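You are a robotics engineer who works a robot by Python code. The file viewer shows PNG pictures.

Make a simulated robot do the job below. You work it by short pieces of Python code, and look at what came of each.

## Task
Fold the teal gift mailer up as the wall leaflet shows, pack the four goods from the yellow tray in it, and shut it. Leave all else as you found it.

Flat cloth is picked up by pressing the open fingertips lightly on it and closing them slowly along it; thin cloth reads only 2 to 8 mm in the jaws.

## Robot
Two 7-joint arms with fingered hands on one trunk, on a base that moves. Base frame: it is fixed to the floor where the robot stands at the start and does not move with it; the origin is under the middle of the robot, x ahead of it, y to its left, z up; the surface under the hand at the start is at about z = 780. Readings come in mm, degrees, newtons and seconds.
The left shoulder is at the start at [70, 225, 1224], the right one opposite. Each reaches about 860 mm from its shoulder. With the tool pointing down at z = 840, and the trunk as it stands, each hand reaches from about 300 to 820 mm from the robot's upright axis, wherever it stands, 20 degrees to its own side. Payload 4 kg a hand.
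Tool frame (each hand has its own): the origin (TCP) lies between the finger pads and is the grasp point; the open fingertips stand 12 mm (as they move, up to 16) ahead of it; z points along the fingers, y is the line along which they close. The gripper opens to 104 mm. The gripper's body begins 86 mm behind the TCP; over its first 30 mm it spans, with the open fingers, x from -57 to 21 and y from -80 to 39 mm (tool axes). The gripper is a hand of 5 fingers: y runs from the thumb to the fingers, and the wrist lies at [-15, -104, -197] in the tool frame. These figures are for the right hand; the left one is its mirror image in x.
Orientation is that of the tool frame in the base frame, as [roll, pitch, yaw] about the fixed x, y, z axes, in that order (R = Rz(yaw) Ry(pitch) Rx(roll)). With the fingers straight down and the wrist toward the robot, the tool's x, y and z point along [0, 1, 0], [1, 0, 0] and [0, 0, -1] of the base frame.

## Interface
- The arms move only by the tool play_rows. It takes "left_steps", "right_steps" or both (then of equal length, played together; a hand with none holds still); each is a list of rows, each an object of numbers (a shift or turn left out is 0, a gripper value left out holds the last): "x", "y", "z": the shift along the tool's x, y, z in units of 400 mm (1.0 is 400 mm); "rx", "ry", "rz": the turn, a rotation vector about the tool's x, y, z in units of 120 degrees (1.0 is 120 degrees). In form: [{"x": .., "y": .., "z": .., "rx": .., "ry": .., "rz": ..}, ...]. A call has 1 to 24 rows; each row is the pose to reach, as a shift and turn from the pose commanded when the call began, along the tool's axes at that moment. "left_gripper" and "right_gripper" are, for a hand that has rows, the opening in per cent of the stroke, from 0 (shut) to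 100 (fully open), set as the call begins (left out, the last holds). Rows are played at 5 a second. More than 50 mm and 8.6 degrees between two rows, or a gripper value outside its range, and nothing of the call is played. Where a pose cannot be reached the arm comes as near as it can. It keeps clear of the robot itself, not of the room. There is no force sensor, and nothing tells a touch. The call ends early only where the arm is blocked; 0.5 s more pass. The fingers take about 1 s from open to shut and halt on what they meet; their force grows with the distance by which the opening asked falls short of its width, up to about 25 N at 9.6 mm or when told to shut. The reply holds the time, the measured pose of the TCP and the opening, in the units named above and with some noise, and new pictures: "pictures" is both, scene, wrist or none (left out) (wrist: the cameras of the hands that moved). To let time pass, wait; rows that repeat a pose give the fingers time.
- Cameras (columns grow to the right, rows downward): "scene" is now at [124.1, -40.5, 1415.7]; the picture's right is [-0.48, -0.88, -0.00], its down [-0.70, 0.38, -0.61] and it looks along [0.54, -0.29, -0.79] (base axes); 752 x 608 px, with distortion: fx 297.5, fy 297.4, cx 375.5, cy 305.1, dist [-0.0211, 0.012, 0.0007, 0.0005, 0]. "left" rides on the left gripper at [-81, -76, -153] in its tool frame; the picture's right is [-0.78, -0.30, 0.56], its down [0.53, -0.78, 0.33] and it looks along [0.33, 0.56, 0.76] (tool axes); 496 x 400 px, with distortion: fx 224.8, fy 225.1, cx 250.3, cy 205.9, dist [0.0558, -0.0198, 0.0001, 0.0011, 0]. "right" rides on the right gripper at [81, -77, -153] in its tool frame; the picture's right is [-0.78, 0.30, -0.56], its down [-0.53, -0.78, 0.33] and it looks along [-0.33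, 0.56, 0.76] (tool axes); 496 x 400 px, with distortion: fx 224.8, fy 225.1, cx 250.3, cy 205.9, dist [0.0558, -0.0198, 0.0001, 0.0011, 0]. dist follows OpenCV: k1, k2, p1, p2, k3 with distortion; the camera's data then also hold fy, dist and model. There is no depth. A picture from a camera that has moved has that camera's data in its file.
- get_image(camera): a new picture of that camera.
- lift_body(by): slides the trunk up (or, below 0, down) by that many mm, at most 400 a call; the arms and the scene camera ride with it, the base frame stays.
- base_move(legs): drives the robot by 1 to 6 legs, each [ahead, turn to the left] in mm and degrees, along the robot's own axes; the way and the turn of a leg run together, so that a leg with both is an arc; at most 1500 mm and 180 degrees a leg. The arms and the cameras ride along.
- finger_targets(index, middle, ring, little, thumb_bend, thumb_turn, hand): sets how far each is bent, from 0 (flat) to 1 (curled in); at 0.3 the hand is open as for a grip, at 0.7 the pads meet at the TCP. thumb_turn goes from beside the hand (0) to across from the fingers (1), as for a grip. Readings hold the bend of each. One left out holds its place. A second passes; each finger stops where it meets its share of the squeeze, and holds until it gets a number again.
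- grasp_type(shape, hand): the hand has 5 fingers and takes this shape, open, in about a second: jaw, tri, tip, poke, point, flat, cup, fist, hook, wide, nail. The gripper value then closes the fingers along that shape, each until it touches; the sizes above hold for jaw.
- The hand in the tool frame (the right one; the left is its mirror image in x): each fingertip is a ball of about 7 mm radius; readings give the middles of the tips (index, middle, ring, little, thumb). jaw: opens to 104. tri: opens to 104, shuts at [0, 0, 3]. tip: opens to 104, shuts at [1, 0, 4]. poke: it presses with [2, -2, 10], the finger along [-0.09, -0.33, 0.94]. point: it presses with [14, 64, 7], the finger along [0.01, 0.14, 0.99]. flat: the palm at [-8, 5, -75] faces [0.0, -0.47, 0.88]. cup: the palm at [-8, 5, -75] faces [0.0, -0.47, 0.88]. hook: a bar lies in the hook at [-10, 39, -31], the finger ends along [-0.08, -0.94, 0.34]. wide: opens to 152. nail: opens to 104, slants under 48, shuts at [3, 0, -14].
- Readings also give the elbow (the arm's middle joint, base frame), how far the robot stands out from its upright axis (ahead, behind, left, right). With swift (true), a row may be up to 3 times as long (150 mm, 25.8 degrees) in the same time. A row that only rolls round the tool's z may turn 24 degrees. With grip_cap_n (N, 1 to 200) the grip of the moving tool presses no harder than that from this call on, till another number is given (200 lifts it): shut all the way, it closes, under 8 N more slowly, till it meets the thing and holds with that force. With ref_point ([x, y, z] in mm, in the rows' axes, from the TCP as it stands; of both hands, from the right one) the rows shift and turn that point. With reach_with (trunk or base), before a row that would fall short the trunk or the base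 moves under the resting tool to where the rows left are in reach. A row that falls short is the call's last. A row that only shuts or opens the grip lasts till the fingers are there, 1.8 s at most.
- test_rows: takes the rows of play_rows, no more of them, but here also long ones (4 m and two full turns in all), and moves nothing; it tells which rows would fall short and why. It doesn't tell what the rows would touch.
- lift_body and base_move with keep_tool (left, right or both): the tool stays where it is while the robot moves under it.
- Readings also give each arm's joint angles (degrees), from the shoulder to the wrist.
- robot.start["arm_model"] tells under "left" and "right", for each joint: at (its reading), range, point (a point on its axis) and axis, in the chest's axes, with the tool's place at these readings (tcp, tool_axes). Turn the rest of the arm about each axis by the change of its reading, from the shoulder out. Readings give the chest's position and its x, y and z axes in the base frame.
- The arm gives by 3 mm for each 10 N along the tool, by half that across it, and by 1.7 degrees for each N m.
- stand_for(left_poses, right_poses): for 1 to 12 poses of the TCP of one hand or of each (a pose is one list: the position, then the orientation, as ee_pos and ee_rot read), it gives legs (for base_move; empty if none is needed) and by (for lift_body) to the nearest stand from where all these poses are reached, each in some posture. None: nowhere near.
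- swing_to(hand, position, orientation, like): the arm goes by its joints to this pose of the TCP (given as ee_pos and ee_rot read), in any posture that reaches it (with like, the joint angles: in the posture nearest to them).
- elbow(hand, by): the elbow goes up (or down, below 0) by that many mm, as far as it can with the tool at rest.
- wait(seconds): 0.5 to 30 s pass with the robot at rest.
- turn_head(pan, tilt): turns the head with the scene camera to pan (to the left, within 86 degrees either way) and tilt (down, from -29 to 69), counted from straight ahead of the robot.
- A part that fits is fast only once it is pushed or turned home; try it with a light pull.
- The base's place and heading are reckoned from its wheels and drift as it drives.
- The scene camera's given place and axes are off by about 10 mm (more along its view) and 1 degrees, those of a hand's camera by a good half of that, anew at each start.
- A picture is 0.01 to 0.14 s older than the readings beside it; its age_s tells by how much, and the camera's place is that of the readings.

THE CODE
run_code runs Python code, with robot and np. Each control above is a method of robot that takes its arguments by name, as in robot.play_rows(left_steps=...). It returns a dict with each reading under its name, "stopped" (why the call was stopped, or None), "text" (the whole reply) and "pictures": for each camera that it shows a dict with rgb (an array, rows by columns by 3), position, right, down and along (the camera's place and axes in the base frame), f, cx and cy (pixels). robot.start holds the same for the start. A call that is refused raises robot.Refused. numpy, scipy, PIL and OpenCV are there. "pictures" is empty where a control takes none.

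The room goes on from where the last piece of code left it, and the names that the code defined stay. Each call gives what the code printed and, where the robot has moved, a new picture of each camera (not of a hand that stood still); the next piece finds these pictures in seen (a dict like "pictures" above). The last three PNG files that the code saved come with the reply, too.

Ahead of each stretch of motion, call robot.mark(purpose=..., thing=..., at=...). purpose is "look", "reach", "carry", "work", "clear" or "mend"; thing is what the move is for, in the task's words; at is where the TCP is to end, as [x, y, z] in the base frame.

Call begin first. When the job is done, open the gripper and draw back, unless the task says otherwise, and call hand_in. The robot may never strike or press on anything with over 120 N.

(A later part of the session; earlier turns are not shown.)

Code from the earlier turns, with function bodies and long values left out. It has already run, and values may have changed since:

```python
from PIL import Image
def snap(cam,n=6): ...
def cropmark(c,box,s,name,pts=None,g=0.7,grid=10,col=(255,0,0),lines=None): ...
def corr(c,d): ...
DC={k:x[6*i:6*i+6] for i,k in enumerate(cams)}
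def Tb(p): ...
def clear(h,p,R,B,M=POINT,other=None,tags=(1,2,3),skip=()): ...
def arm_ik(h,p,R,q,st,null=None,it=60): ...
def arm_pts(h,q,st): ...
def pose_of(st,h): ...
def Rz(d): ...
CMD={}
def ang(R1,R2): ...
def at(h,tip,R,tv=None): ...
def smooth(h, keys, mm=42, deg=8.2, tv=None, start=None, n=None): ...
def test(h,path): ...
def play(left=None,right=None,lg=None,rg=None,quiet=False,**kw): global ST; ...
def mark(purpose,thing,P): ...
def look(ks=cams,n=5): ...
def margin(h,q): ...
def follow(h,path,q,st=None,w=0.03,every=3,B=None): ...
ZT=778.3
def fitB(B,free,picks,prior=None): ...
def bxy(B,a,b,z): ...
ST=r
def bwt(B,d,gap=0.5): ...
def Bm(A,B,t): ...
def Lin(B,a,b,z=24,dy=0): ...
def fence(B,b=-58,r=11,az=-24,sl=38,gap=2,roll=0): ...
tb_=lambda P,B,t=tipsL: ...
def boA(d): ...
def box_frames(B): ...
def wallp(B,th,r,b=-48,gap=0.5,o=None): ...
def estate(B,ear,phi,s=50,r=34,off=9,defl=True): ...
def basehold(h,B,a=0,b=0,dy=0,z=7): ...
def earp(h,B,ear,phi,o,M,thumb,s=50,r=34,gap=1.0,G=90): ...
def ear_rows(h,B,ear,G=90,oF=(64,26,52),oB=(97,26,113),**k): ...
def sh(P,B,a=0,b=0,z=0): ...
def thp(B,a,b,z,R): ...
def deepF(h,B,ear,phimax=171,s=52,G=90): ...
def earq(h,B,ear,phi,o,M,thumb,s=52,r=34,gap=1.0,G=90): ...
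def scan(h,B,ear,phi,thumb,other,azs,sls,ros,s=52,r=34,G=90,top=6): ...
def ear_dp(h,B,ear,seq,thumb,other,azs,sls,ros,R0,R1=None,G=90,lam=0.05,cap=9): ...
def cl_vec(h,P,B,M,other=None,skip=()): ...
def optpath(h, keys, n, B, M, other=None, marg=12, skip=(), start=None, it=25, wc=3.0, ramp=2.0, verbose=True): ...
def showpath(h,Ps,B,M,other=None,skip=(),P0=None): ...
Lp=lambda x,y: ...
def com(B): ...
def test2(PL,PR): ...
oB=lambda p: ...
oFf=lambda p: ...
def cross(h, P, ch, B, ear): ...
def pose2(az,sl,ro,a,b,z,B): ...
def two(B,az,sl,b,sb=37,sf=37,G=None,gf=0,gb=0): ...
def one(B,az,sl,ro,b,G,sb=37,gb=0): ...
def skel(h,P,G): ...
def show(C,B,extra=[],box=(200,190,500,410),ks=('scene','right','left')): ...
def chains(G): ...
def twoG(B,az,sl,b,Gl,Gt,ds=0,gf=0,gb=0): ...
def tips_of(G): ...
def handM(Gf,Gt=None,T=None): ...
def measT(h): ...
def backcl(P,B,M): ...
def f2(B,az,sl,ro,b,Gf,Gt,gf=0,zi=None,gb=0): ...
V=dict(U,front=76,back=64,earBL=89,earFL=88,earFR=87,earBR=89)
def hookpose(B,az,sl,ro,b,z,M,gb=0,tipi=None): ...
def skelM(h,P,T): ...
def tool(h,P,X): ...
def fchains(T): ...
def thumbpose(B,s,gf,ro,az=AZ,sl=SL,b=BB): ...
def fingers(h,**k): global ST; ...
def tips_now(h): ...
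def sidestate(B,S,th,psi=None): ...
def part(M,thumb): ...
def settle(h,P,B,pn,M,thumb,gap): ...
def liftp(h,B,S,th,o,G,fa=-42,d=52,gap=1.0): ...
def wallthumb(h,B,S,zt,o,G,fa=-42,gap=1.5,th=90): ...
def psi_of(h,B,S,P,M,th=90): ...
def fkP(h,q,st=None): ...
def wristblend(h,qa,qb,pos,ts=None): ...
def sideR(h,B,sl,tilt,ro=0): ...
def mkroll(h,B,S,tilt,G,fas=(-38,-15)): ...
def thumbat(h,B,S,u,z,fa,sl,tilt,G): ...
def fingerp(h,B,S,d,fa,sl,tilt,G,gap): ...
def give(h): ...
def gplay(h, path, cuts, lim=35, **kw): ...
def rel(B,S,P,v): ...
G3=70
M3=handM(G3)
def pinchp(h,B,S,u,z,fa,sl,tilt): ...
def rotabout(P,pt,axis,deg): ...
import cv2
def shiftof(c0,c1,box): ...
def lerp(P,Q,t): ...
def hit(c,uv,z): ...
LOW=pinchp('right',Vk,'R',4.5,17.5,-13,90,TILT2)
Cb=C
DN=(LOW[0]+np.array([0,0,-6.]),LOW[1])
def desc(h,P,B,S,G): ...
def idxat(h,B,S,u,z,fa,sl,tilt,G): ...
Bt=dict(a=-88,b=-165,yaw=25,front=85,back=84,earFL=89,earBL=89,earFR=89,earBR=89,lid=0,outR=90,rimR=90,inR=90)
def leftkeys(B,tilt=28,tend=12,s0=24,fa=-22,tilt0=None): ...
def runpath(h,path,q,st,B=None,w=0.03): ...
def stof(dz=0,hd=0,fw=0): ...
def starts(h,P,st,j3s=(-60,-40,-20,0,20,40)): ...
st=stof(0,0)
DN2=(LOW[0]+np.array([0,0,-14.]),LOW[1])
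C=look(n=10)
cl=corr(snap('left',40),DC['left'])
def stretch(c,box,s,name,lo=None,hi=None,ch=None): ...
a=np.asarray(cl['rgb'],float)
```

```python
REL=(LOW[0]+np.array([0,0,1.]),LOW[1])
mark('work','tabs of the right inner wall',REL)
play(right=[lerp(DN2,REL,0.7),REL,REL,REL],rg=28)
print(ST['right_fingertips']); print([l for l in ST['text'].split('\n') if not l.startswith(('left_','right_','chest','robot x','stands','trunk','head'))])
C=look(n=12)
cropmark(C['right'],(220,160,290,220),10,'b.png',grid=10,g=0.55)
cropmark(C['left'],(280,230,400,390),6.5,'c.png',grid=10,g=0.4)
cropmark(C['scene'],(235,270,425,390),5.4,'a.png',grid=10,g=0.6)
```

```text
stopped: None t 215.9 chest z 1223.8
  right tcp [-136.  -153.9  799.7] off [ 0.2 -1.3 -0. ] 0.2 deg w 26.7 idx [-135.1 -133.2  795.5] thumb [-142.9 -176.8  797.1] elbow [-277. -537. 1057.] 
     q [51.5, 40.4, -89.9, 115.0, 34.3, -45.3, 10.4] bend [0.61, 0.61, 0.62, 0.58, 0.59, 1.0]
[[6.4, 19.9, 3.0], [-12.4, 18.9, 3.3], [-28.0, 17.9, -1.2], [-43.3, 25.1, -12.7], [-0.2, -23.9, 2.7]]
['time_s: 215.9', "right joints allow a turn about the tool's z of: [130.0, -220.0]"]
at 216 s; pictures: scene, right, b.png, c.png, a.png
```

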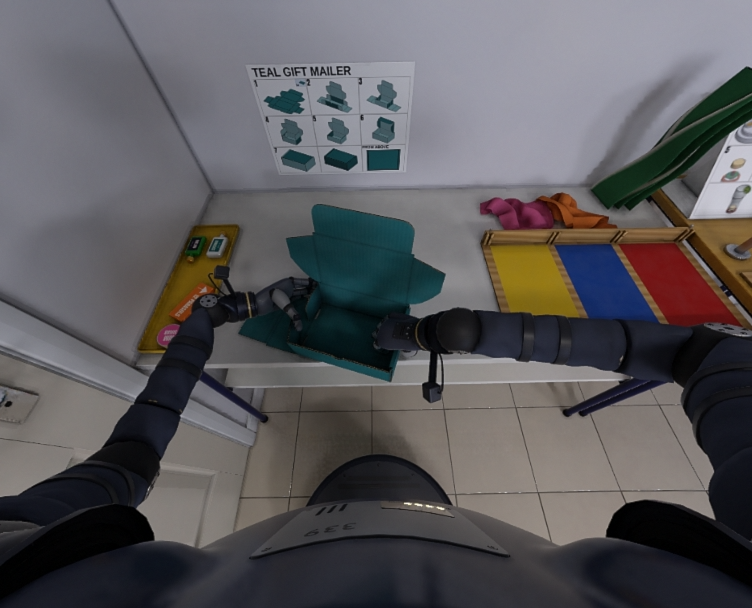

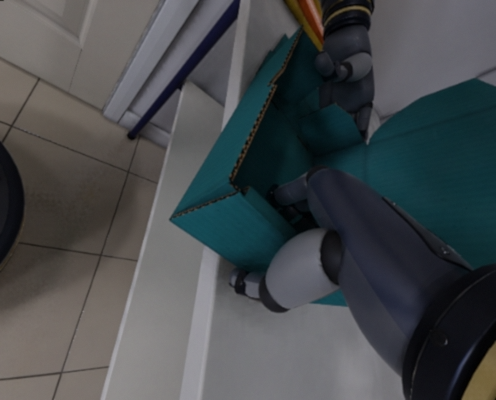

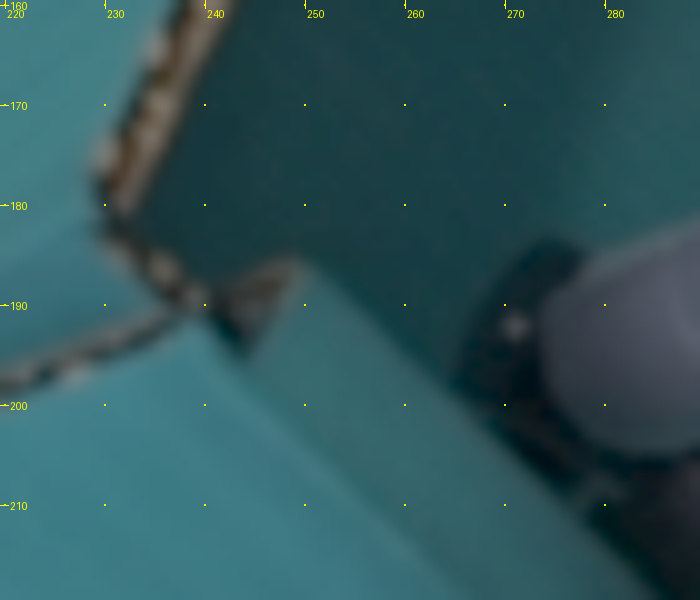

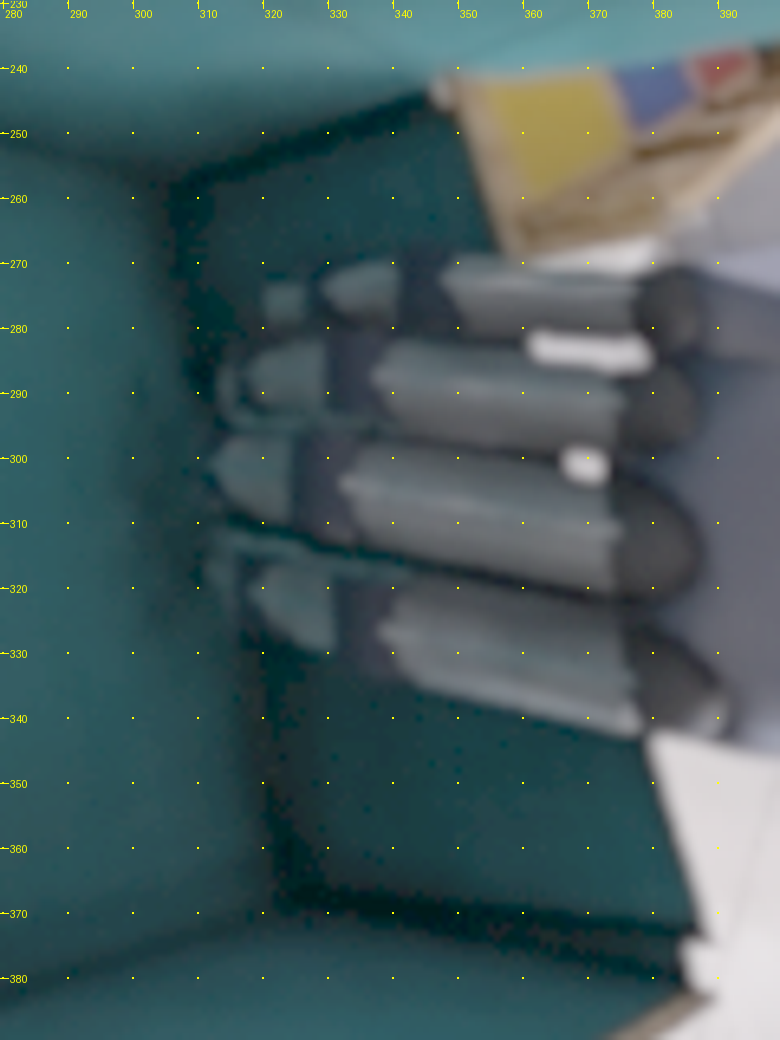

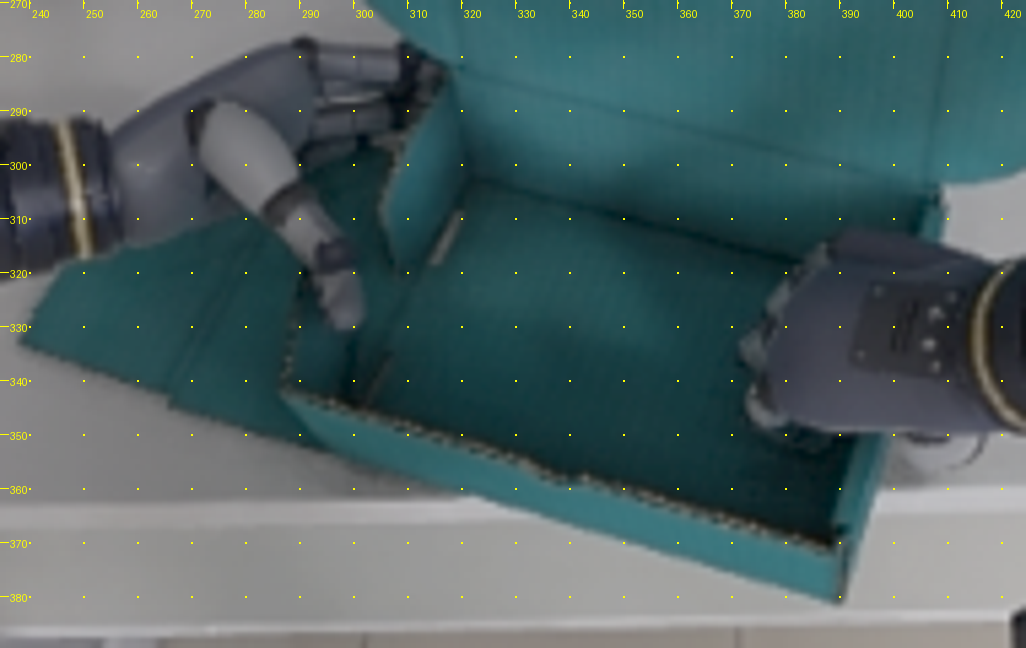

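```python
picks=[(C['right'],'base',(-74.5,-113),(169.5,219.5)),(C['scene'],'base',(-74.5,-113),(390,381)),(C['scene'],'inL',(-67.5,268.5),(238,333)),(C['scene'],'outL',(-74.5,189),(265.5,344.5)),
(C['right'],'front',(-149,-111),(230,181)),(C['scene'],'front',(-149,111),(287,342)),(C['scene'],'front',(-149,-111),(389,371.5)),
(C['right'],'outR',(-74.5,-189),(239,190.5)),(C['scene'],'outR',(74.5,-189),(408.8,305.5)),(C['scene'],'back',(149.7,-110.5),(407.5,303.5)),(C['left'],'back',(149.7,-110.5),(348.5,241)),(C['scene'],'dustR',(265,-168),(445.5,274)),(C['scene'],'dustL',(265,168),(287,237))]
V=fitB(dict(V,outR=90,rimR=68,inR=113,front=85,back=84),['a','b','yaw','front','back','outR'],picks)
# rim's inner top edge, as the right camera sees it
for uv in [(250,185.5),(265,198.5),(284,218.5)]:
    for z in (79,81):
        p=Tb(hit(C['right'],uv,ZT+z)); print(uv,z,(Rz(V['yaw']).T@(p-bxy(V,0,-113,0))).round(1))
P=pose_of(ST,'right')
for t in ST['right_fingertips']: print((Rz(V['yaw']).T@(P[0]+P[1]@np.array(t)-bxy(V,0,-113,0))).round(1))
show(C,V,ks=('right',))
```

```text
{'a': -92.7, 'b': -55.7, 'yaw': -18.6, 'back': 83.8, 'front': 85.0, 'earFR': 89, 'earFL': 89, 'earBR': 87.5, 'lid': 0, 'earBL': 89, 'outR': 90.7, 'rimR': 68, 'inR': 113} res [0.7 0.7 0.6 0.7 1.3 1.  0.4 0.5 1.8 1.7 2.3 0.5 1.2]
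(250, 185.5) 79 [-71.1   6.7  79. ]
(250, 185.5) 81 [-72.4   4.8  81. ]
(265, 198.5) 79 [-58.5   7.7  79. ]
(265, 198.5) 81 [-60.2   5.7  81. ]
(284, 218.5) 79 [-39.7   7.   79. ]
(284, 218.5) 81 [-41.9   5.1  81. ]
[-15.4  26.   17.2]
[ 3.1 25.  20.7]
[17.4 24.  28.3]
[30.  31.3 42.7]
[ -9.  -17.8  18.8]
at 216 s; pictures: r.png
```

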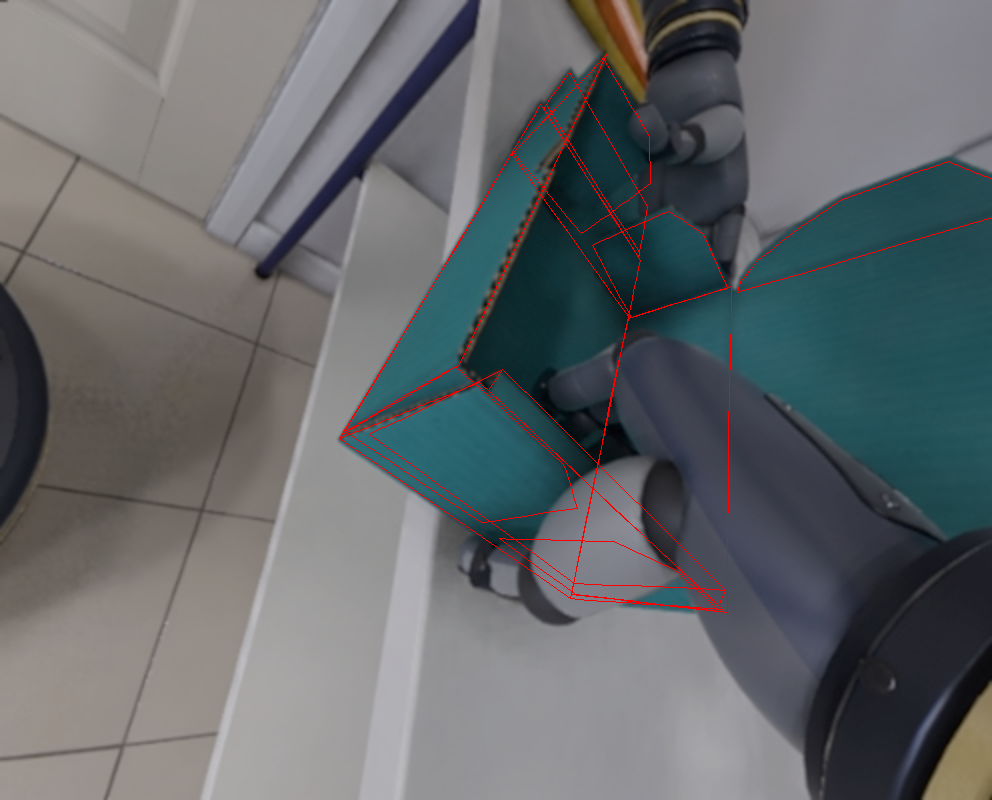

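```python
tv=np.array([6.2,19.6,3.2])
def rimp(h,B,S,u,z,fa,tilt=2,sl=90,tv=tv):
    sg=1 if S=='L' else -1
    return at(h,bxy(B,fa,sg*(113-u),z),sideR(h,B,sl,tilt),tv)
up=smooth('right',[rimp('right',V,'R',22,70,-13,7),rimp('right',V,'R',16,96,-10,3),rimp('right',V,'R',5,95,-9,2),rimp('right',V,'R',5,87,-9,2)],mm=24,deg=6)
Mx=handM(43)
showpath('right',up,V,Mx,skip=('table',)); print(test('right',up))
PRS=rimp('right',V,'R',5,77,-9,2)
Cb=C
mark('work','top of the right inner wall',PRS)
ok=gplay('right',up+[lerp(up[-1],PRS,0.5),PRS],[len(up)],lim=45)
print(ST['right_fingertips']); print([l for l in ST['text'].split('\n') if not l.startswith(('left_','right_','chest','robot x','stands','trunk','head'))])
C=look(n=12)
cropmark(C['right'],(120,130,320,290),5,'b.png',grid=10,g=0.55)
cropmark(C['left'],(280,230,400,390),6.5,'c.png',grid=10,g=0.4)
```

```text
0 [-136. -153.  816.] d 16 1.5 [(6.7, 'outR', 0), (7.6, 'earFR', 0)]
   1 [-135. -156.  838.] d 23 2.1 [(9.3, 'outR', 0), (10.0, 'earFR', 0)]
   2 [-134. -159.  860.] d 23 2.4 [(6.7, 'inR', 0), (6.8, 'rimR', 0)]
   3 [-134. -168.  878.] d 19 3.2 [(8.9, 'inR', 0), (8.9, 'rimR', 0)]
   4 [-136. -176.  869.] d 12 0.7 [(-1.1, 'inR', 0), (-1.1, 'rimR', 0)]
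every row is in reach
stopped: None t 217.3 chest z 1223.2
  right tcp [-137.5 -176.6  869.6] off [-1.4 -0.9  0.9] 0.2 deg w 28.0 idx [-136.7 -154.7  865.5] thumb [-144.1 -198.3  866.6] elbow [-273. -562. 1114.] 
     q [63.0, 47.0, -88.8, 119.0, 61.4, -45.8, 2.2] bend [0.59, 0.59, 0.59, 0.59, 0.59, 1.0]
   force est 11 N after row 5
stopped: None t 218.3 chest z 1222.9
  right tcp [-135.7 -176.3  857.6] off [ 0.5 -0.6 -1.1] 0.2 deg w 30.1 idx [-134.2 -153.4  852.8] thumb [-142.3 -198.   854.6] elbow [-273. -567. 1108.] 
     q [61.8, 46.8, -89.3, 118.1, 60.3, -44.8, 1.9] bend [0.59, 0.58, 0.59, 0.59, 0.59, 1.0]
   force est 6 N after row 7
[[6.1, 22.1, 4.6], [-11.0, 22.1, 3.7], [-28.1, 22.5, -0.3], [-41.8, 24.0, -11.5], [-0.6, -22.7, 3.0]]
['time_s: 218.3', "right joints allow a turn about the tool's z of: [100.0, -190.0]"]
at 218 s; pictures: scene, right, b.png, c.png
```

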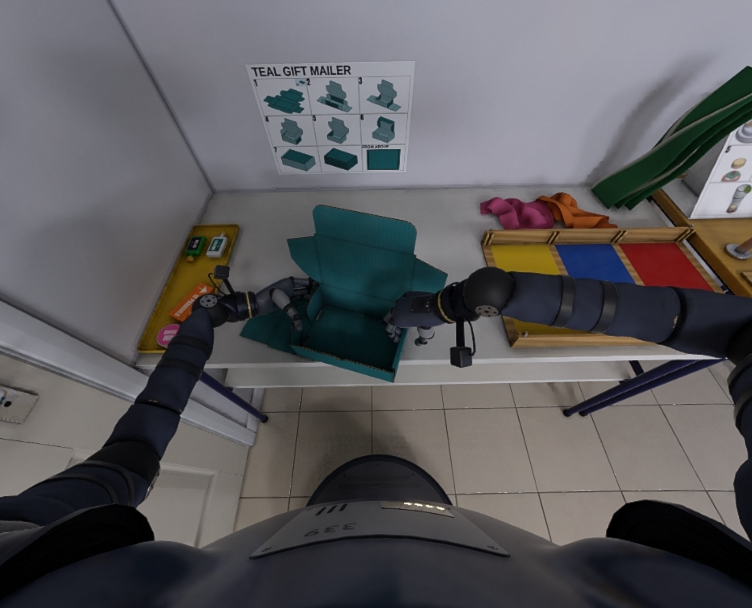

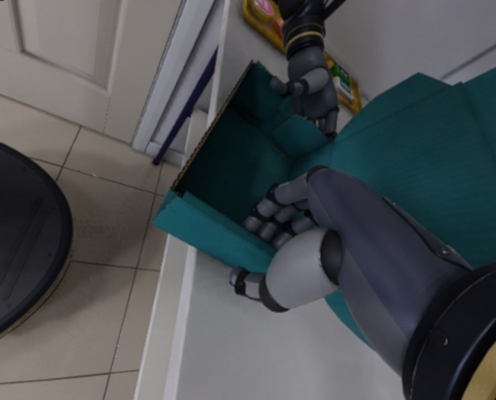

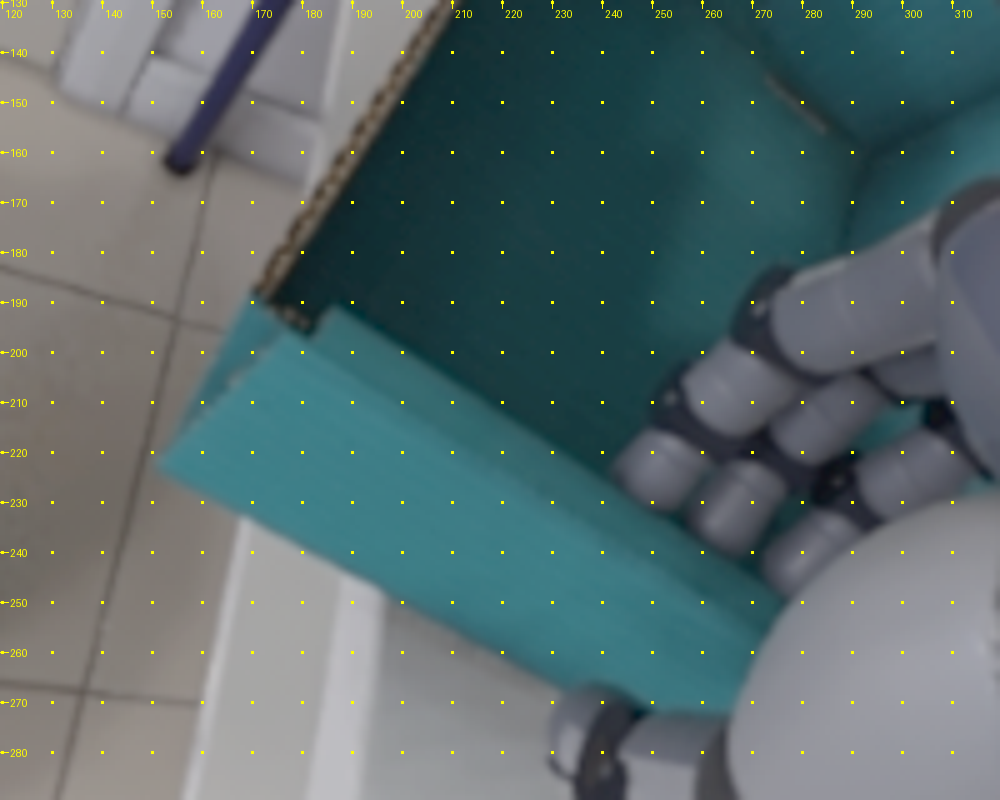

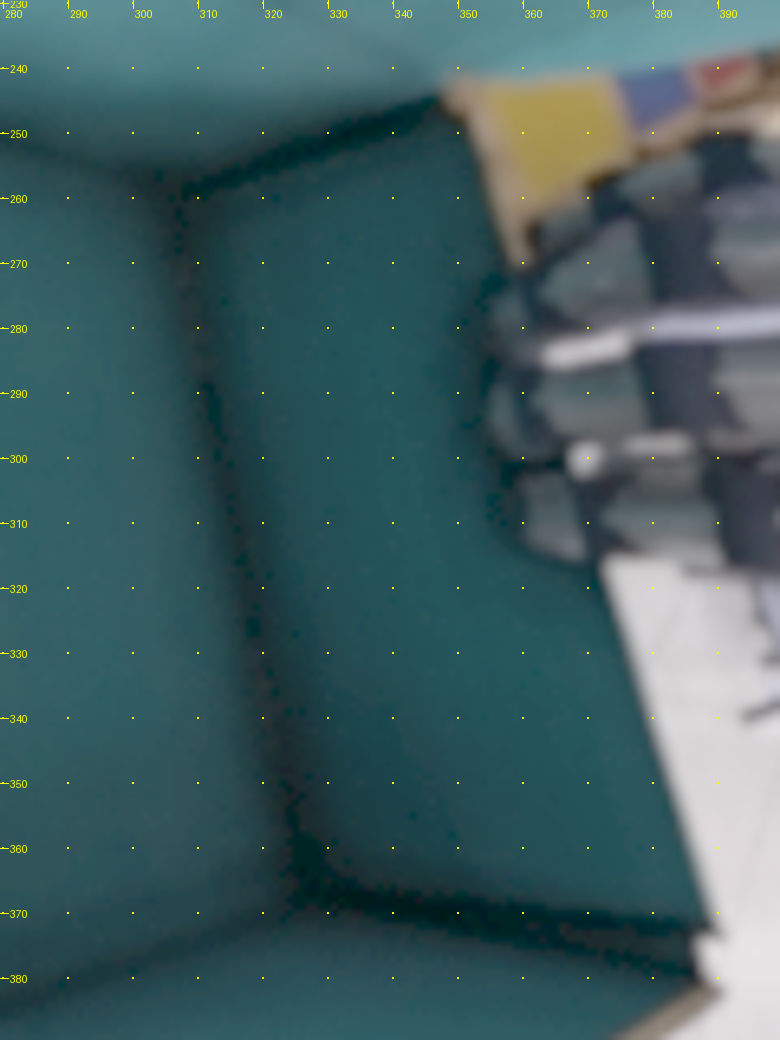

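```python
def avg(cam,n):
    return np.mean([np.asarray((lambda r:(r['pictures'][cam] if 'pictures' in r else r))(robot.get_image(camera=cam))['rgb'],float) for _ in range(n)],0)
A=avg('left',60)
def fimg(A,box,s,name,lo,hi,ch=None):
    x0,y0,x1,y1=box; a=A[y0:y1,x0:x1]
    if ch is not None: a=np.repeat(a[...,ch:ch+1],3,2)
    a=np.clip((a-lo)/(hi-lo),0,1); a=cv2.resize(a,None,fx=s,fy=s,interpolation=cv2.INTER_CUBIC)
    im=Image.fromarray((np.clip(a,0,1)*255).astype(np.uint8)); 
    if name: im.save(name)
    return im
i1=fimg(A,(295,245,345,385),7,None,0,5,0); i2=fimg(A,(295,245,345,385),7,None,4,34,1); i3=fimg(A,(295,245,345,385),7,None,0,36)
im=Image.new('RGB',(i1.width*3,i1.height)); [im.paste(x,(i*i1.width,0)) for i,x in enumerate((i1,i2,i3))]; im.save('a.png')
Bs_=avg('scene',40)
fimg(Bs_,(370,300,415,385),11,'b.png',0,70)
```

```text
at 218 s; pictures: a.png, b.png
```

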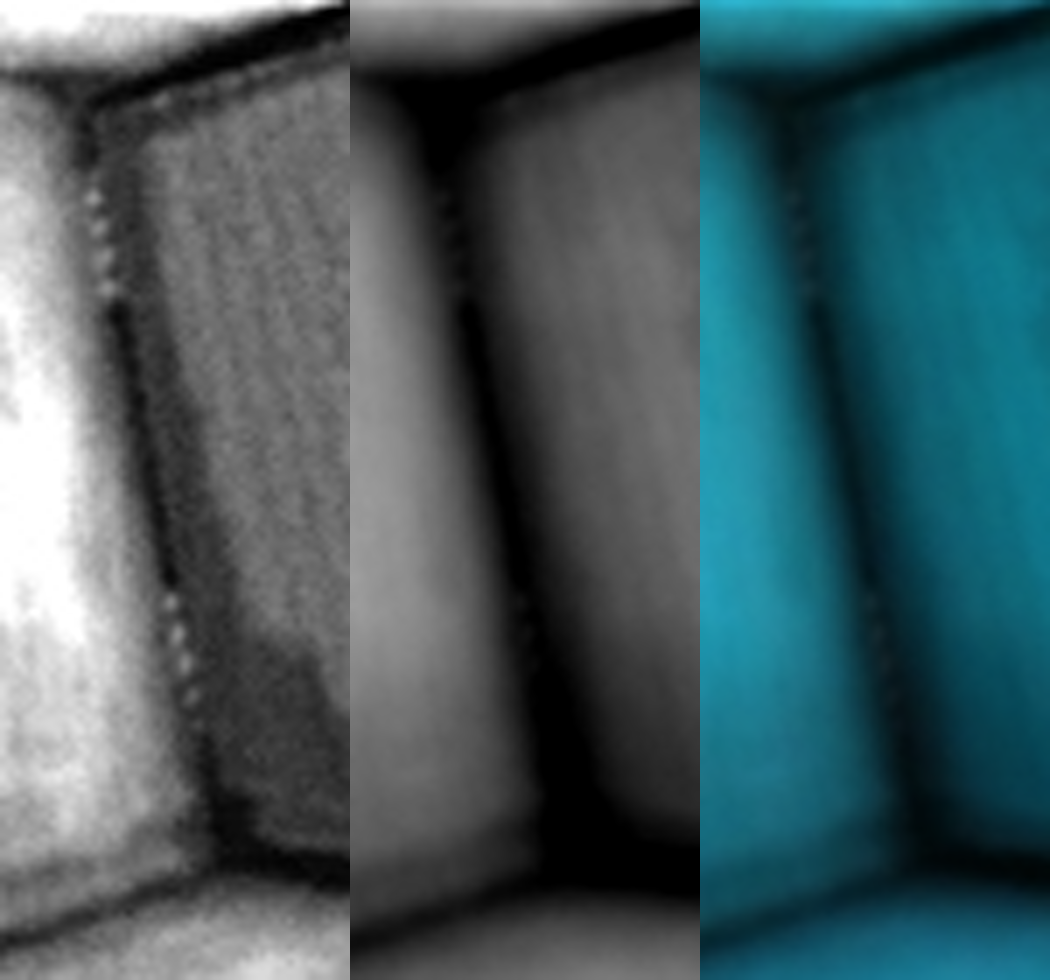

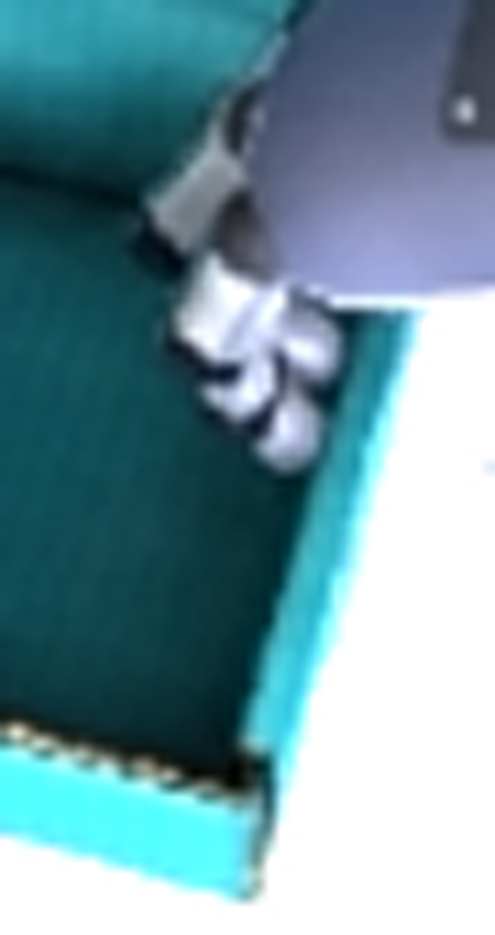

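```python
cropmark(C['scene'],(230,195,460,390),4.4,'a.png',grid=10,g=0.6)
picks=[(C['right'],'base',(-74.5,-113),(151.5,222)),(C['right'],'front',(-149,-111),(170,188.5)),(C['right'],'outR',(-74.5,-189),(176,196.5)),(C['right'],'front',(-149,111),(252,61)),
(C['scene'],'base',(-74.5,-113),(392.5,381.3)),(C['scene'],'inL',(-67.5,268.5),(240,334.5)),(C['scene'],'front',(-149,111),(290,344)),(C['scene'],'front',(-149,-111),(392,372)),(C['scene'],'dustL',(265,168),(287,239))]
V=fitB(V,['a','b','yaw'],picks)
show(C,V,ks=('scene',))
st=stof(0,0)
for yaw,b,tilt in [(y,b,t) for y in (20,25) for b in (-60,-100,-140) for t in (10,18)]:
    Bt.update(yaw=yaw,b=b,a=-86)
    K,Bs=leftkeys(Bt,tilt=tilt,tend=10)
    fw=smooth('left',K[1:],start=K[0],mm=25,deg=6)
    tc=min(clear('left',*P,None,M3,tags=(0,1,2,3))[0][0] for P in K[:4])
    best=None
    for j3 in (-20,0):
        q=np.array([-16,18,j3,61,141,-82,-144.])
        for _ in range(6): q,e=arm_ik('left',*K[0],q,st,null=lambda y:np.eye(7)[2]*np.clip(j3-y[2],-8,8)*np.pi/180,it=25)
        Q,wm,cl,dq=runpath('left',fw,q,st)
        print(yaw,b,tilt,'tc',tc,q.round(),Q[len(Q)//2].round(),Q[-1].round(),'m %.0f'%min(wm,margin('left',q).min()-3*e),cl,'dq %.0f'%dq)
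```

```text
{'a': -95.4, 'b': -61.8, 'yaw': -17.9, 'back': 83.8, 'front': 85.0, 'earFR': 89, 'earFL': 89, 'earBR': 87.5, 'lid': 0, 'earBL': 89, 'outR': 90.7, 'rimR': 68, 'inR': 113} res [1.2 1.5 2.1 1.  0.9 0.3 1.4 0.8 0.7]
20 -60 10 tc -1.0 [   3.   33.  -20.   32.  156. -101. -145.] [-18.  25.   9. 112. 100. -62. -85.] [  0.  33. -21. 118.  47. -68. -41.] m 8 (3, 'wall') dq 12
20 -60 10 tc -1.0 [   2.   27.   -0.   32.  137. -104. -140.] [-18.  22.  11. 112.  98. -65. -84.] [ -0.  32. -20. 118.  47. -69. -42.] m 11 (3, 'wall') dq 12
20 -60 18 tc 3.1 [  -4.   34.  -20.   41.  163.  -94. -151.] [-22.  20.  11. 116.  96. -58. -90.] [ -1.  30. -18. 118.  46. -71. -44.] m 1 (16, 'wall') dq 14
20 -60 18 tc 3.1 [  -5.   27.   -0.   41.  145.  -97. -144.] [-21.  17.  13. 116.  94. -61. -90.] [ -1.  29. -17. 118.  46. -72. -45.] m 18 (16, 'wall') dq 11
20 -100 10 tc -1.0 [  -2.   32.  -20.   43.  156.  -93. -145.] [-18.  24.   3. 115.  95. -56. -82.] [  3.  29. -27. 118.  41. -69. -37.] m 8 (43, 'wall') dq 12
20 -100 10 tc -1.0 [  -4.   25.   -0.   43.  138.  -97. -139.] [-17.  21.   5. 115.  93. -60. -82.] [  2.  27. -25. 118.  41. -71. -39.] m 18 (43, 'wall') dq 11
20 -100 18 tc 3.1 [  -8.   32.  -20.   49.  163.  -87. -152.] [-22.  19.   5. 118.  91. -52. -87.] [  1.  25. -23. 118.  40. -72. -40.] m 1 (45, 'torso') dq 14
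20 -100 18 tc 3.1 [  -9.   24.   -0.   49.  144.  -91. -144.] [-21.  16.   7. 118.  89. -56. -87.] [  1.  24. -22. 118.  40. -73. -41.] m 20 (37, 'torso') dq 10
20 -140 10 tc -1.0 [  -5.   30.  -20.   51.  156.  -86. -146.] [-16.  24.  -4. 117.  90. -51. -78.] [  6.  24. -32. 117.  35. -71. -33.] m 8 (53, 'torso') dq 11
20 -140 10 tc -1.0 [  -7.   21.    0.   51.  136.  -91. -138.] [-16.  19.  -1. 117.  87. -55. -78.] [  5.  22. -30. 117.  35. -72. -35.] m 23 (43, 'torso') dq 10
20 -140 18 tc 3.1 [ -10.   30.  -20.   56.  162.  -81. -153.] [-21.  19.  -3. 120.  85. -46. -83.] [  4.  20. -28. 117.  34. -73. -37.] m 2 (42, 'torso') dq 13
20 -140 18 tc 3.1 [ -12.   21.   -0.   56.  142.  -86. -144.] [-21.  15.  -0. 120.  83. -51. -84.] [  3.  19. -27. 117.  34. -74. -38.] m 21 (33, 'torso') dq 10
25 -60 10 tc 20.5 [  -7.   35.  -20.   44.  163.  -93. -148.] [-23.  22.  10. 117.  96. -58. -83.] [ -3.  29. -19. 121.  41. -69. -37.] m 1 (22, 'wall') dq 14
25 -60 10 tc 20.5 [  -9.   27.   -0.   44.  144.  -96. -141.] [-22.  19.  12. 117.  94. -61. -83.] [ -4.  28. -18. 121.  40. -70. -39.] m 19 (22, 'wall') dq 10
25 -60 18 tc 25.9 [ -13.   32.  -13.   50.  163.  -88. -152.] [-26.  15.  12. 120.  91. -55. -89.] [ -5.  25. -16. 121.  40. -72. -41.] m 0 (36, 'torso') dq 14
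25 -60 18 tc 25.9 [ -14.   26.   -0.   50.  151.  -90. -147.] [-26.  13.  14. 120.  90. -57. -89.] [ -5.  24. -15. 121.  39. -73. -42.] m 13 (32, 'torso') dq 10
25 -100 10 tc 20.5 [ -10.   33.  -20.   52.  162.  -86. -149.] [-22.  21.   3. 119.  91. -52. -80.] [ -1.  25. -25. 120.  34. -71. -33.] m 2 (50, 'torso') dq 13
25 -100 10 tc 20.5 [ -12.   24.    0.   52.  143.  -90. -141.] [-22.  17.   6. 119.  89. -56. -80.] [ -1.  23. -23. 120.  34. -72. -35.] m 19 (41, 'torso') dq 10
25 -100 18 tc 25.9 [ -16.   30.  -14.   57.  163.  -82. -154.] [-26.  15.   5. 122.  86. -49. -86.] [ -3.  21. -21. 120.  33. -74. -38.] m 1 (35, 'torso') dq 14
25 -100 18 tc 25.9 [ -17.   23.   -0.   57.  149.  -85. -147.] [-26.  12.   7. 122.  85. -51. -86.] [ -3.  20. -20. 120.  33. -74. -39.] m 15 (29, 'torso') dq 10
25 -140 10 tc 20.5 [ -12.   30.  -20.   58.  161.  -80. -150.] [-21.  21.  -4. 121.  84. -46. -76.] [  2.  20. -29. 119.  28. -72. -30.] m 3 (42, 'torso') dq 12
25 -140 10 tc 20.5 [ -14.   20.    0.   58.  141.  -86. -141.] [-21.  16.  -1. 121.  82. -51. -77.] [  1.  18. -28. 119.  28. -73. -32.] m 20 (36, 'torso') dq 10
25 -140 18 tc 25.9 [ -17.   28.  -17.   62.  163.  -77. -157.] [-25.  15.  -3. 123.  79. -42. -82.] [ -1.  16. -26. 119.  27. -75. -35.] m 1 (28, 'torso') dq 13
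25 -140 18 tc 25.9 [ -18.   19.   -0.   62.  146.  -81. -148.] [-25.  12.  -1. 123.  78. -46. -83.] [ -1.  15. -25. 119.  27. -75. -36.] m 18 (24, 'torso') dq 11
at 218 s; pictures: a.png, s.png
```

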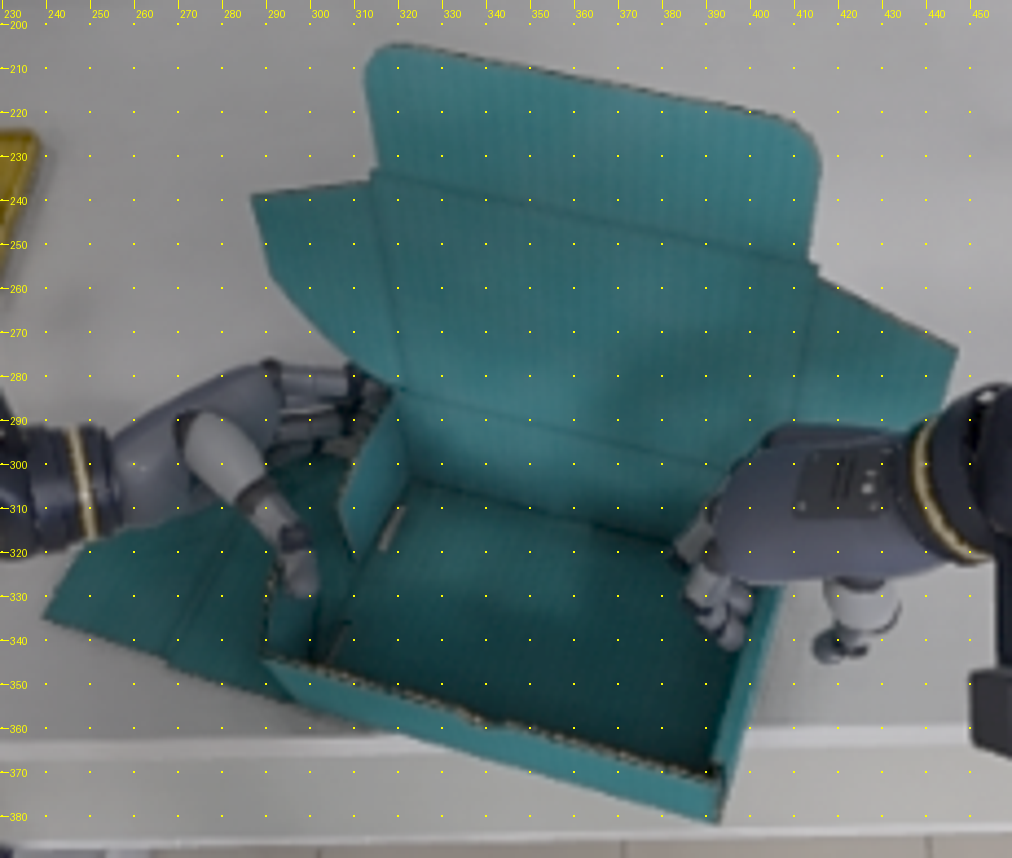

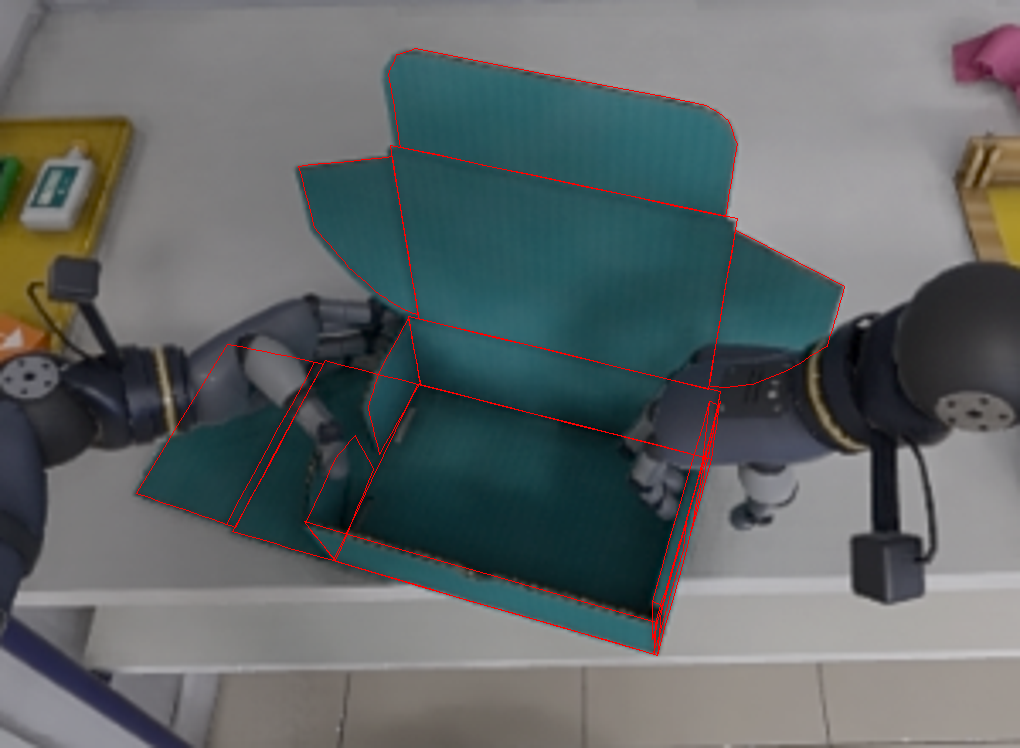

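```python
V.update(earFL=78,earBL=87)
GR=pinchp('right',V,'R',2,34,-6,90,8)
pth=smooth('right',[pinchp('right',V,'R',-2,62,-5,90,4),GR],mm=20,deg=6)
showpath('right',pth,V,handM(45),skip=('table',))
mark('reach','right side wall of the mailer',GR)
play(right=pth)
play(right=[GR],rg=0)
print(ST['right_fingertips'],give('right'))
# the turn
BL=dict(V,a=-86,b=-100,yaw=25)
def carryB(P,B0,B1):
    Rr=Rz(B1['yaw']-B0['yaw']); c0=bxy(B0,0,0,0); c1=bxy(B1,0,0,0); return (c1+Rr@(P[0]-c0),Rr@P[1])
def blendB(B0,B1,t): return dict(B0,**{k:B0[k]*(1-t)+B1[k]*t for k in ('a','b','yaw')})
ts=np.cumsum([.6,1,1,1,1,1,1,.6]); ts/=ts[-1]
TURN=[carryB(GR,V,blendB(V,BL,t)) for t in ts]
print(test('right',TURN)); follow('right',TURN,np.array(ST['right_joint angles']),B=None,every=3)
```

```text
0 [-136. -170.  845.] d 15 1.9 [(4.4, 'inR', 0), (6.8, 'rimR', 0)]
   1 [-136. -167.  830.] d 15 2.1 [(7.8, 'inR', 0), (12.9, 'rimR', 0)]
   2 [-136. -165.  815.] d 15 2.1 [(9.7, 'inR', 0), (12.4, 'outR', 0)]
stopped: None t 219.4 chest z 1223.2
  right tcp [-135.8 -165.5  814.5] off [-0.1 -0.  -0.8] 0.3 deg w 28.9 idx [-135.  -144.1  809.5] thumb [-141.8 -187.4  811.6] elbow [-275. -550. 1079.] 
     q [55.4, 43.3, -90.4, 115.5, 45.0, -43.3, 5.8] bend [0.59, 0.58, 0.59, 0.59, 0.59, 1.0]
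stopped: None t 221.3 chest z 1223.2
  right tcp [-135.  -165.2  815.4] off [0.6 0.3 0.1] 0.3 deg w 1.0 idx [-141.6 -156.7  809.9] thumb [-140.4 -176.5  811.8] elbow [-275. -550. 1079.] 
     q [55.5, 43.3, -90.5, 115.6, 45.2, -43.4, 5.6] bend [0.7, 0.7, 0.7, 0.71, 0.67, 1.0]
[[9.5, 6.1, 4.2], [-9.3, 6.6, 3.5], [-27.0, 6.3, -0.1], [-41.9, 5.4, -10.8], [2.2, -12.4, 3.4]] 4.540531591148144
every row is in reach
   0 [ 57.  44. -91. 114.  51. -41.  -2.] err 0.0 elbow [-272. -552. 1085.] (119, 'torso')
   3 [ 63.  43. -93. 101.  87. -40. -47.] err 0.0 elbow [-255. -547. 1107.] (121, 'torso')
   6 [ 61.  36. -84.  84. 103. -57. -80.] err 0.0 elbow [-238. -517. 1091.] (113, 'torso')
   7 [ 61.  34. -82.  80. 104. -61. -85.] err 0.0 elbow [-234. -508. 1087.] (110, 'torso')
at 221 s; pictures: scene, right
```

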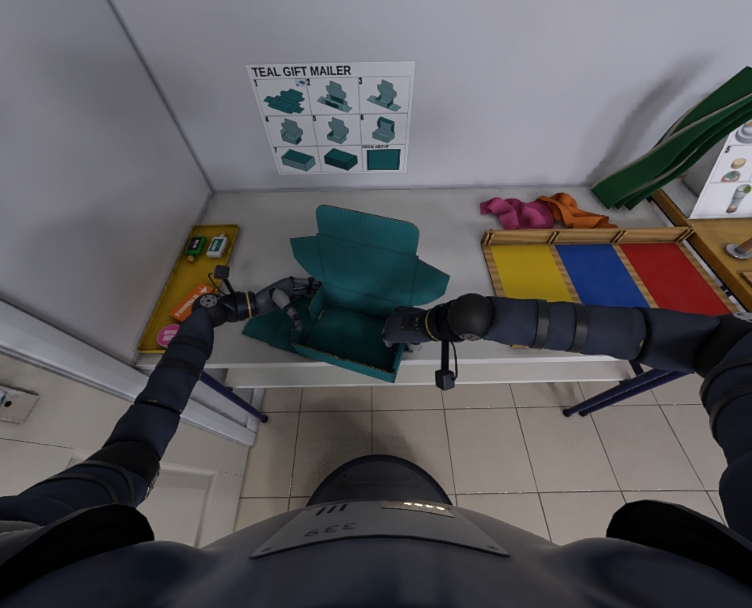

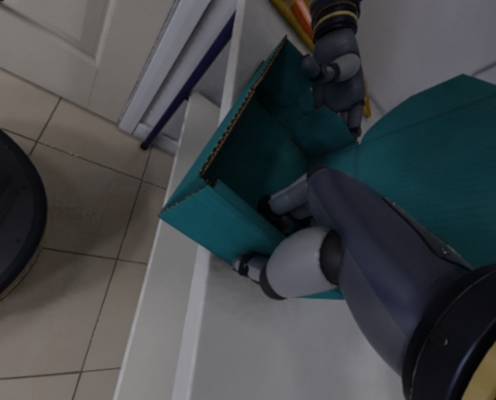

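```python
KL,BsL=leftkeys(BL,tilt=12,tend=10)
eb=Rz(BL['yaw'])@np.array([0,1.,0])
PRE=(KL[0][0]+eb*58+np.array([0,0,-10.]),KL[0][1])
print(desc('left',KL[0],BL,'L',G3),desc('left',PRE,BL,'L',G3))
ML0=handM(0,T=measT('left'))
L0=CMD['left']; e0=Rz(V['yaw'])@np.array([0,1.,0])
print(clear('left',*L0,V,ML0,tags=(0,1,2,3)))
OUT=[(L0[0]+e0*d+np.array([0,0,z]),L0[1]) for d,z in ((14,3),(40,10))]
nrow=17
Bl=[V]*3+[blendB(V,BL,t) for t in ts]+[BL]*(nrow-3-len(ts))
Ml=[ML0]*2+[handM(150)]*2+[handM(120)]*2+[handM(95)]*2+[M3]*(nrow-8)
mid1=lerp(OUT[-1],PRE,0.35); mid1=(np.array([-90,125,895.]),mid1[1])
mid2=lerp(OUT[-1],PRE,0.75); mid2=(np.array([-215,160,830.]),mid2[1])
print(ang(OUT[-1][1],PRE[1]))
LP=optpath('left',[mid1,mid2,PRE],nrow-2,Bl[2:],Ml[2:],marg=22,start=OUT[-1])
qe,w=follow('left',OUT+LP,np.array(ST['left_joint angles']),B=None,every=2); print(w)
fw=smooth('left',KL,start=PRE,mm=25,deg=6)
Q,wm,cl,dq=runpath('left',fw,qe,ST); print(Q[3].round(),Q[len(Q)//2].round(),Q[-1].round(),wm,cl,dq)
```

```text
([-16.0, 168.0, -104.0], [-22.0, 137.0, -40.0], 'slope 24', 'tilt 12') ([-16.0, 226.0, -114.0], [-22.0, 195.0, -50.0], 'slope 24', 'tilt 12')
[(2.2, 'back', 0), (4.2, 'earBL', 1), (6.3, 'table', 0)]
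104.28492487338644
   0 [-32.  67. 855.] d 19 6.3 [(23.2, 'earFL', 0), (23.3, 'outL', 0)]
   1 [-48.  79. 854.] d 20 6.8 [(22.1, 'dustL', 0), (31.0, 'inL', 0)]
   2 [-65.  91. 852.] d 21 7.0 [(25.5, 'dustL', 0), (34.5, 'rimL', 0)]
   3 [-82. 104. 850.] d 22 7.2 [(32.4, 'dustL', 0), (39.4, 'tray', 2)]
   4 [-100.  117.  847.] d 22 7.2 [(42.7, 'inL', 0), (43.1, 'tray', 2)]
   5 [-119.  130.  843.] d 23 7.3 [(35.8, 'inL', 0), (38.4, 'table', 0)]
   6 [-138.  142.  838.] d 23 7.3 [(32.1, 'inL', 0), (36.1, 'table', 0)]
   7 [-156.  154.  830.] d 23 7.3 [(22.1, 'inL', 0), (36.1, 'table', 0)]
   8 [-175.  165.  821.] d 23 7.3 [(21.6, 'inL', 0), (36.0, 'wall', 2)]
   9 [-191.  172.  807.] d 23 7.3 [(29.1, 'inL', 0), (30.7, 'wall', 2)]
   10 [-207.  177.  789.] d 24 7.2 [(25.6, 'table', 0), (27.1, 'wall', 2)]
   11 [-220.  181.  769.] d 24 7.1 [(21.4, 'inL', 0), (21.5, 'table', 0)]
   12 [-229.  184.  746.] d 25 6.8 [(21.7, 'inL', 0), (22.8, 'wall', 2)]
   13 [-235.  185.  721.] d 25 6.4 [(21.4, 'wall', 2), (34.5, 'inL', 1)]
   14 [-240.  189.  698.] d 24 6.0 [(16.5, 'wall', 2), (47.9, 'table', 0)]
   0 [ 15.  26. -12.  73. 103. -64.   8.] err 0.0 elbow [-379.  256.  941.] (55, 'tray')
   2 [ 12.  28.  -7.  75. 104. -66.   1.] err 0.0 elbow [-393.  268.  942.] (47, 'tray')
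   4 [  3.  29.   1.  83. 105. -65. -12.] err 0.0 elbow [-440.  271.  935.] (41, 'tray')
   6 [ -6.  26.  10.  88. 108. -66. -29.] err 0.0 elbow [-486.  264.  929.] (53, 'tray')
   8 [-13.  22.  18.  90. 111. -71. -47.] err 0.0 elbow [-525.  246.  924.] (56, 'torso')
   10 [-18.  18.  26.  87. 115. -78. -67.] err 0.0 elbow [-552.  224.  921.] (38, 'wall')
   12 [-19.  14.  31.  80. 118. -87. -89.] err 0.0 elbow [-560.  204.  917.] (29, 'wall')
   14 [ -16.   13.   32.   65.  120.  -97. -112.] err 0.0 elbow [-544.  201.  912.] (24, 'wall')
   16 [  -7.   17.   29.   41.  118. -108. -137.] err 0.0 elbow [-495.  220.  911.] (18, 'wall')
7.308398657948248
[ -15.   10.   29.   66.  118.  -96. -126.] [-25.  12.  15. 121.  90. -63. -84.] [ -3.  20. -21. 120.  33. -74. -38.] 9.436847556811513 (25, 'torso') 9.834547018342477
at 221 s; pictures: none, as the robot has not moved
```

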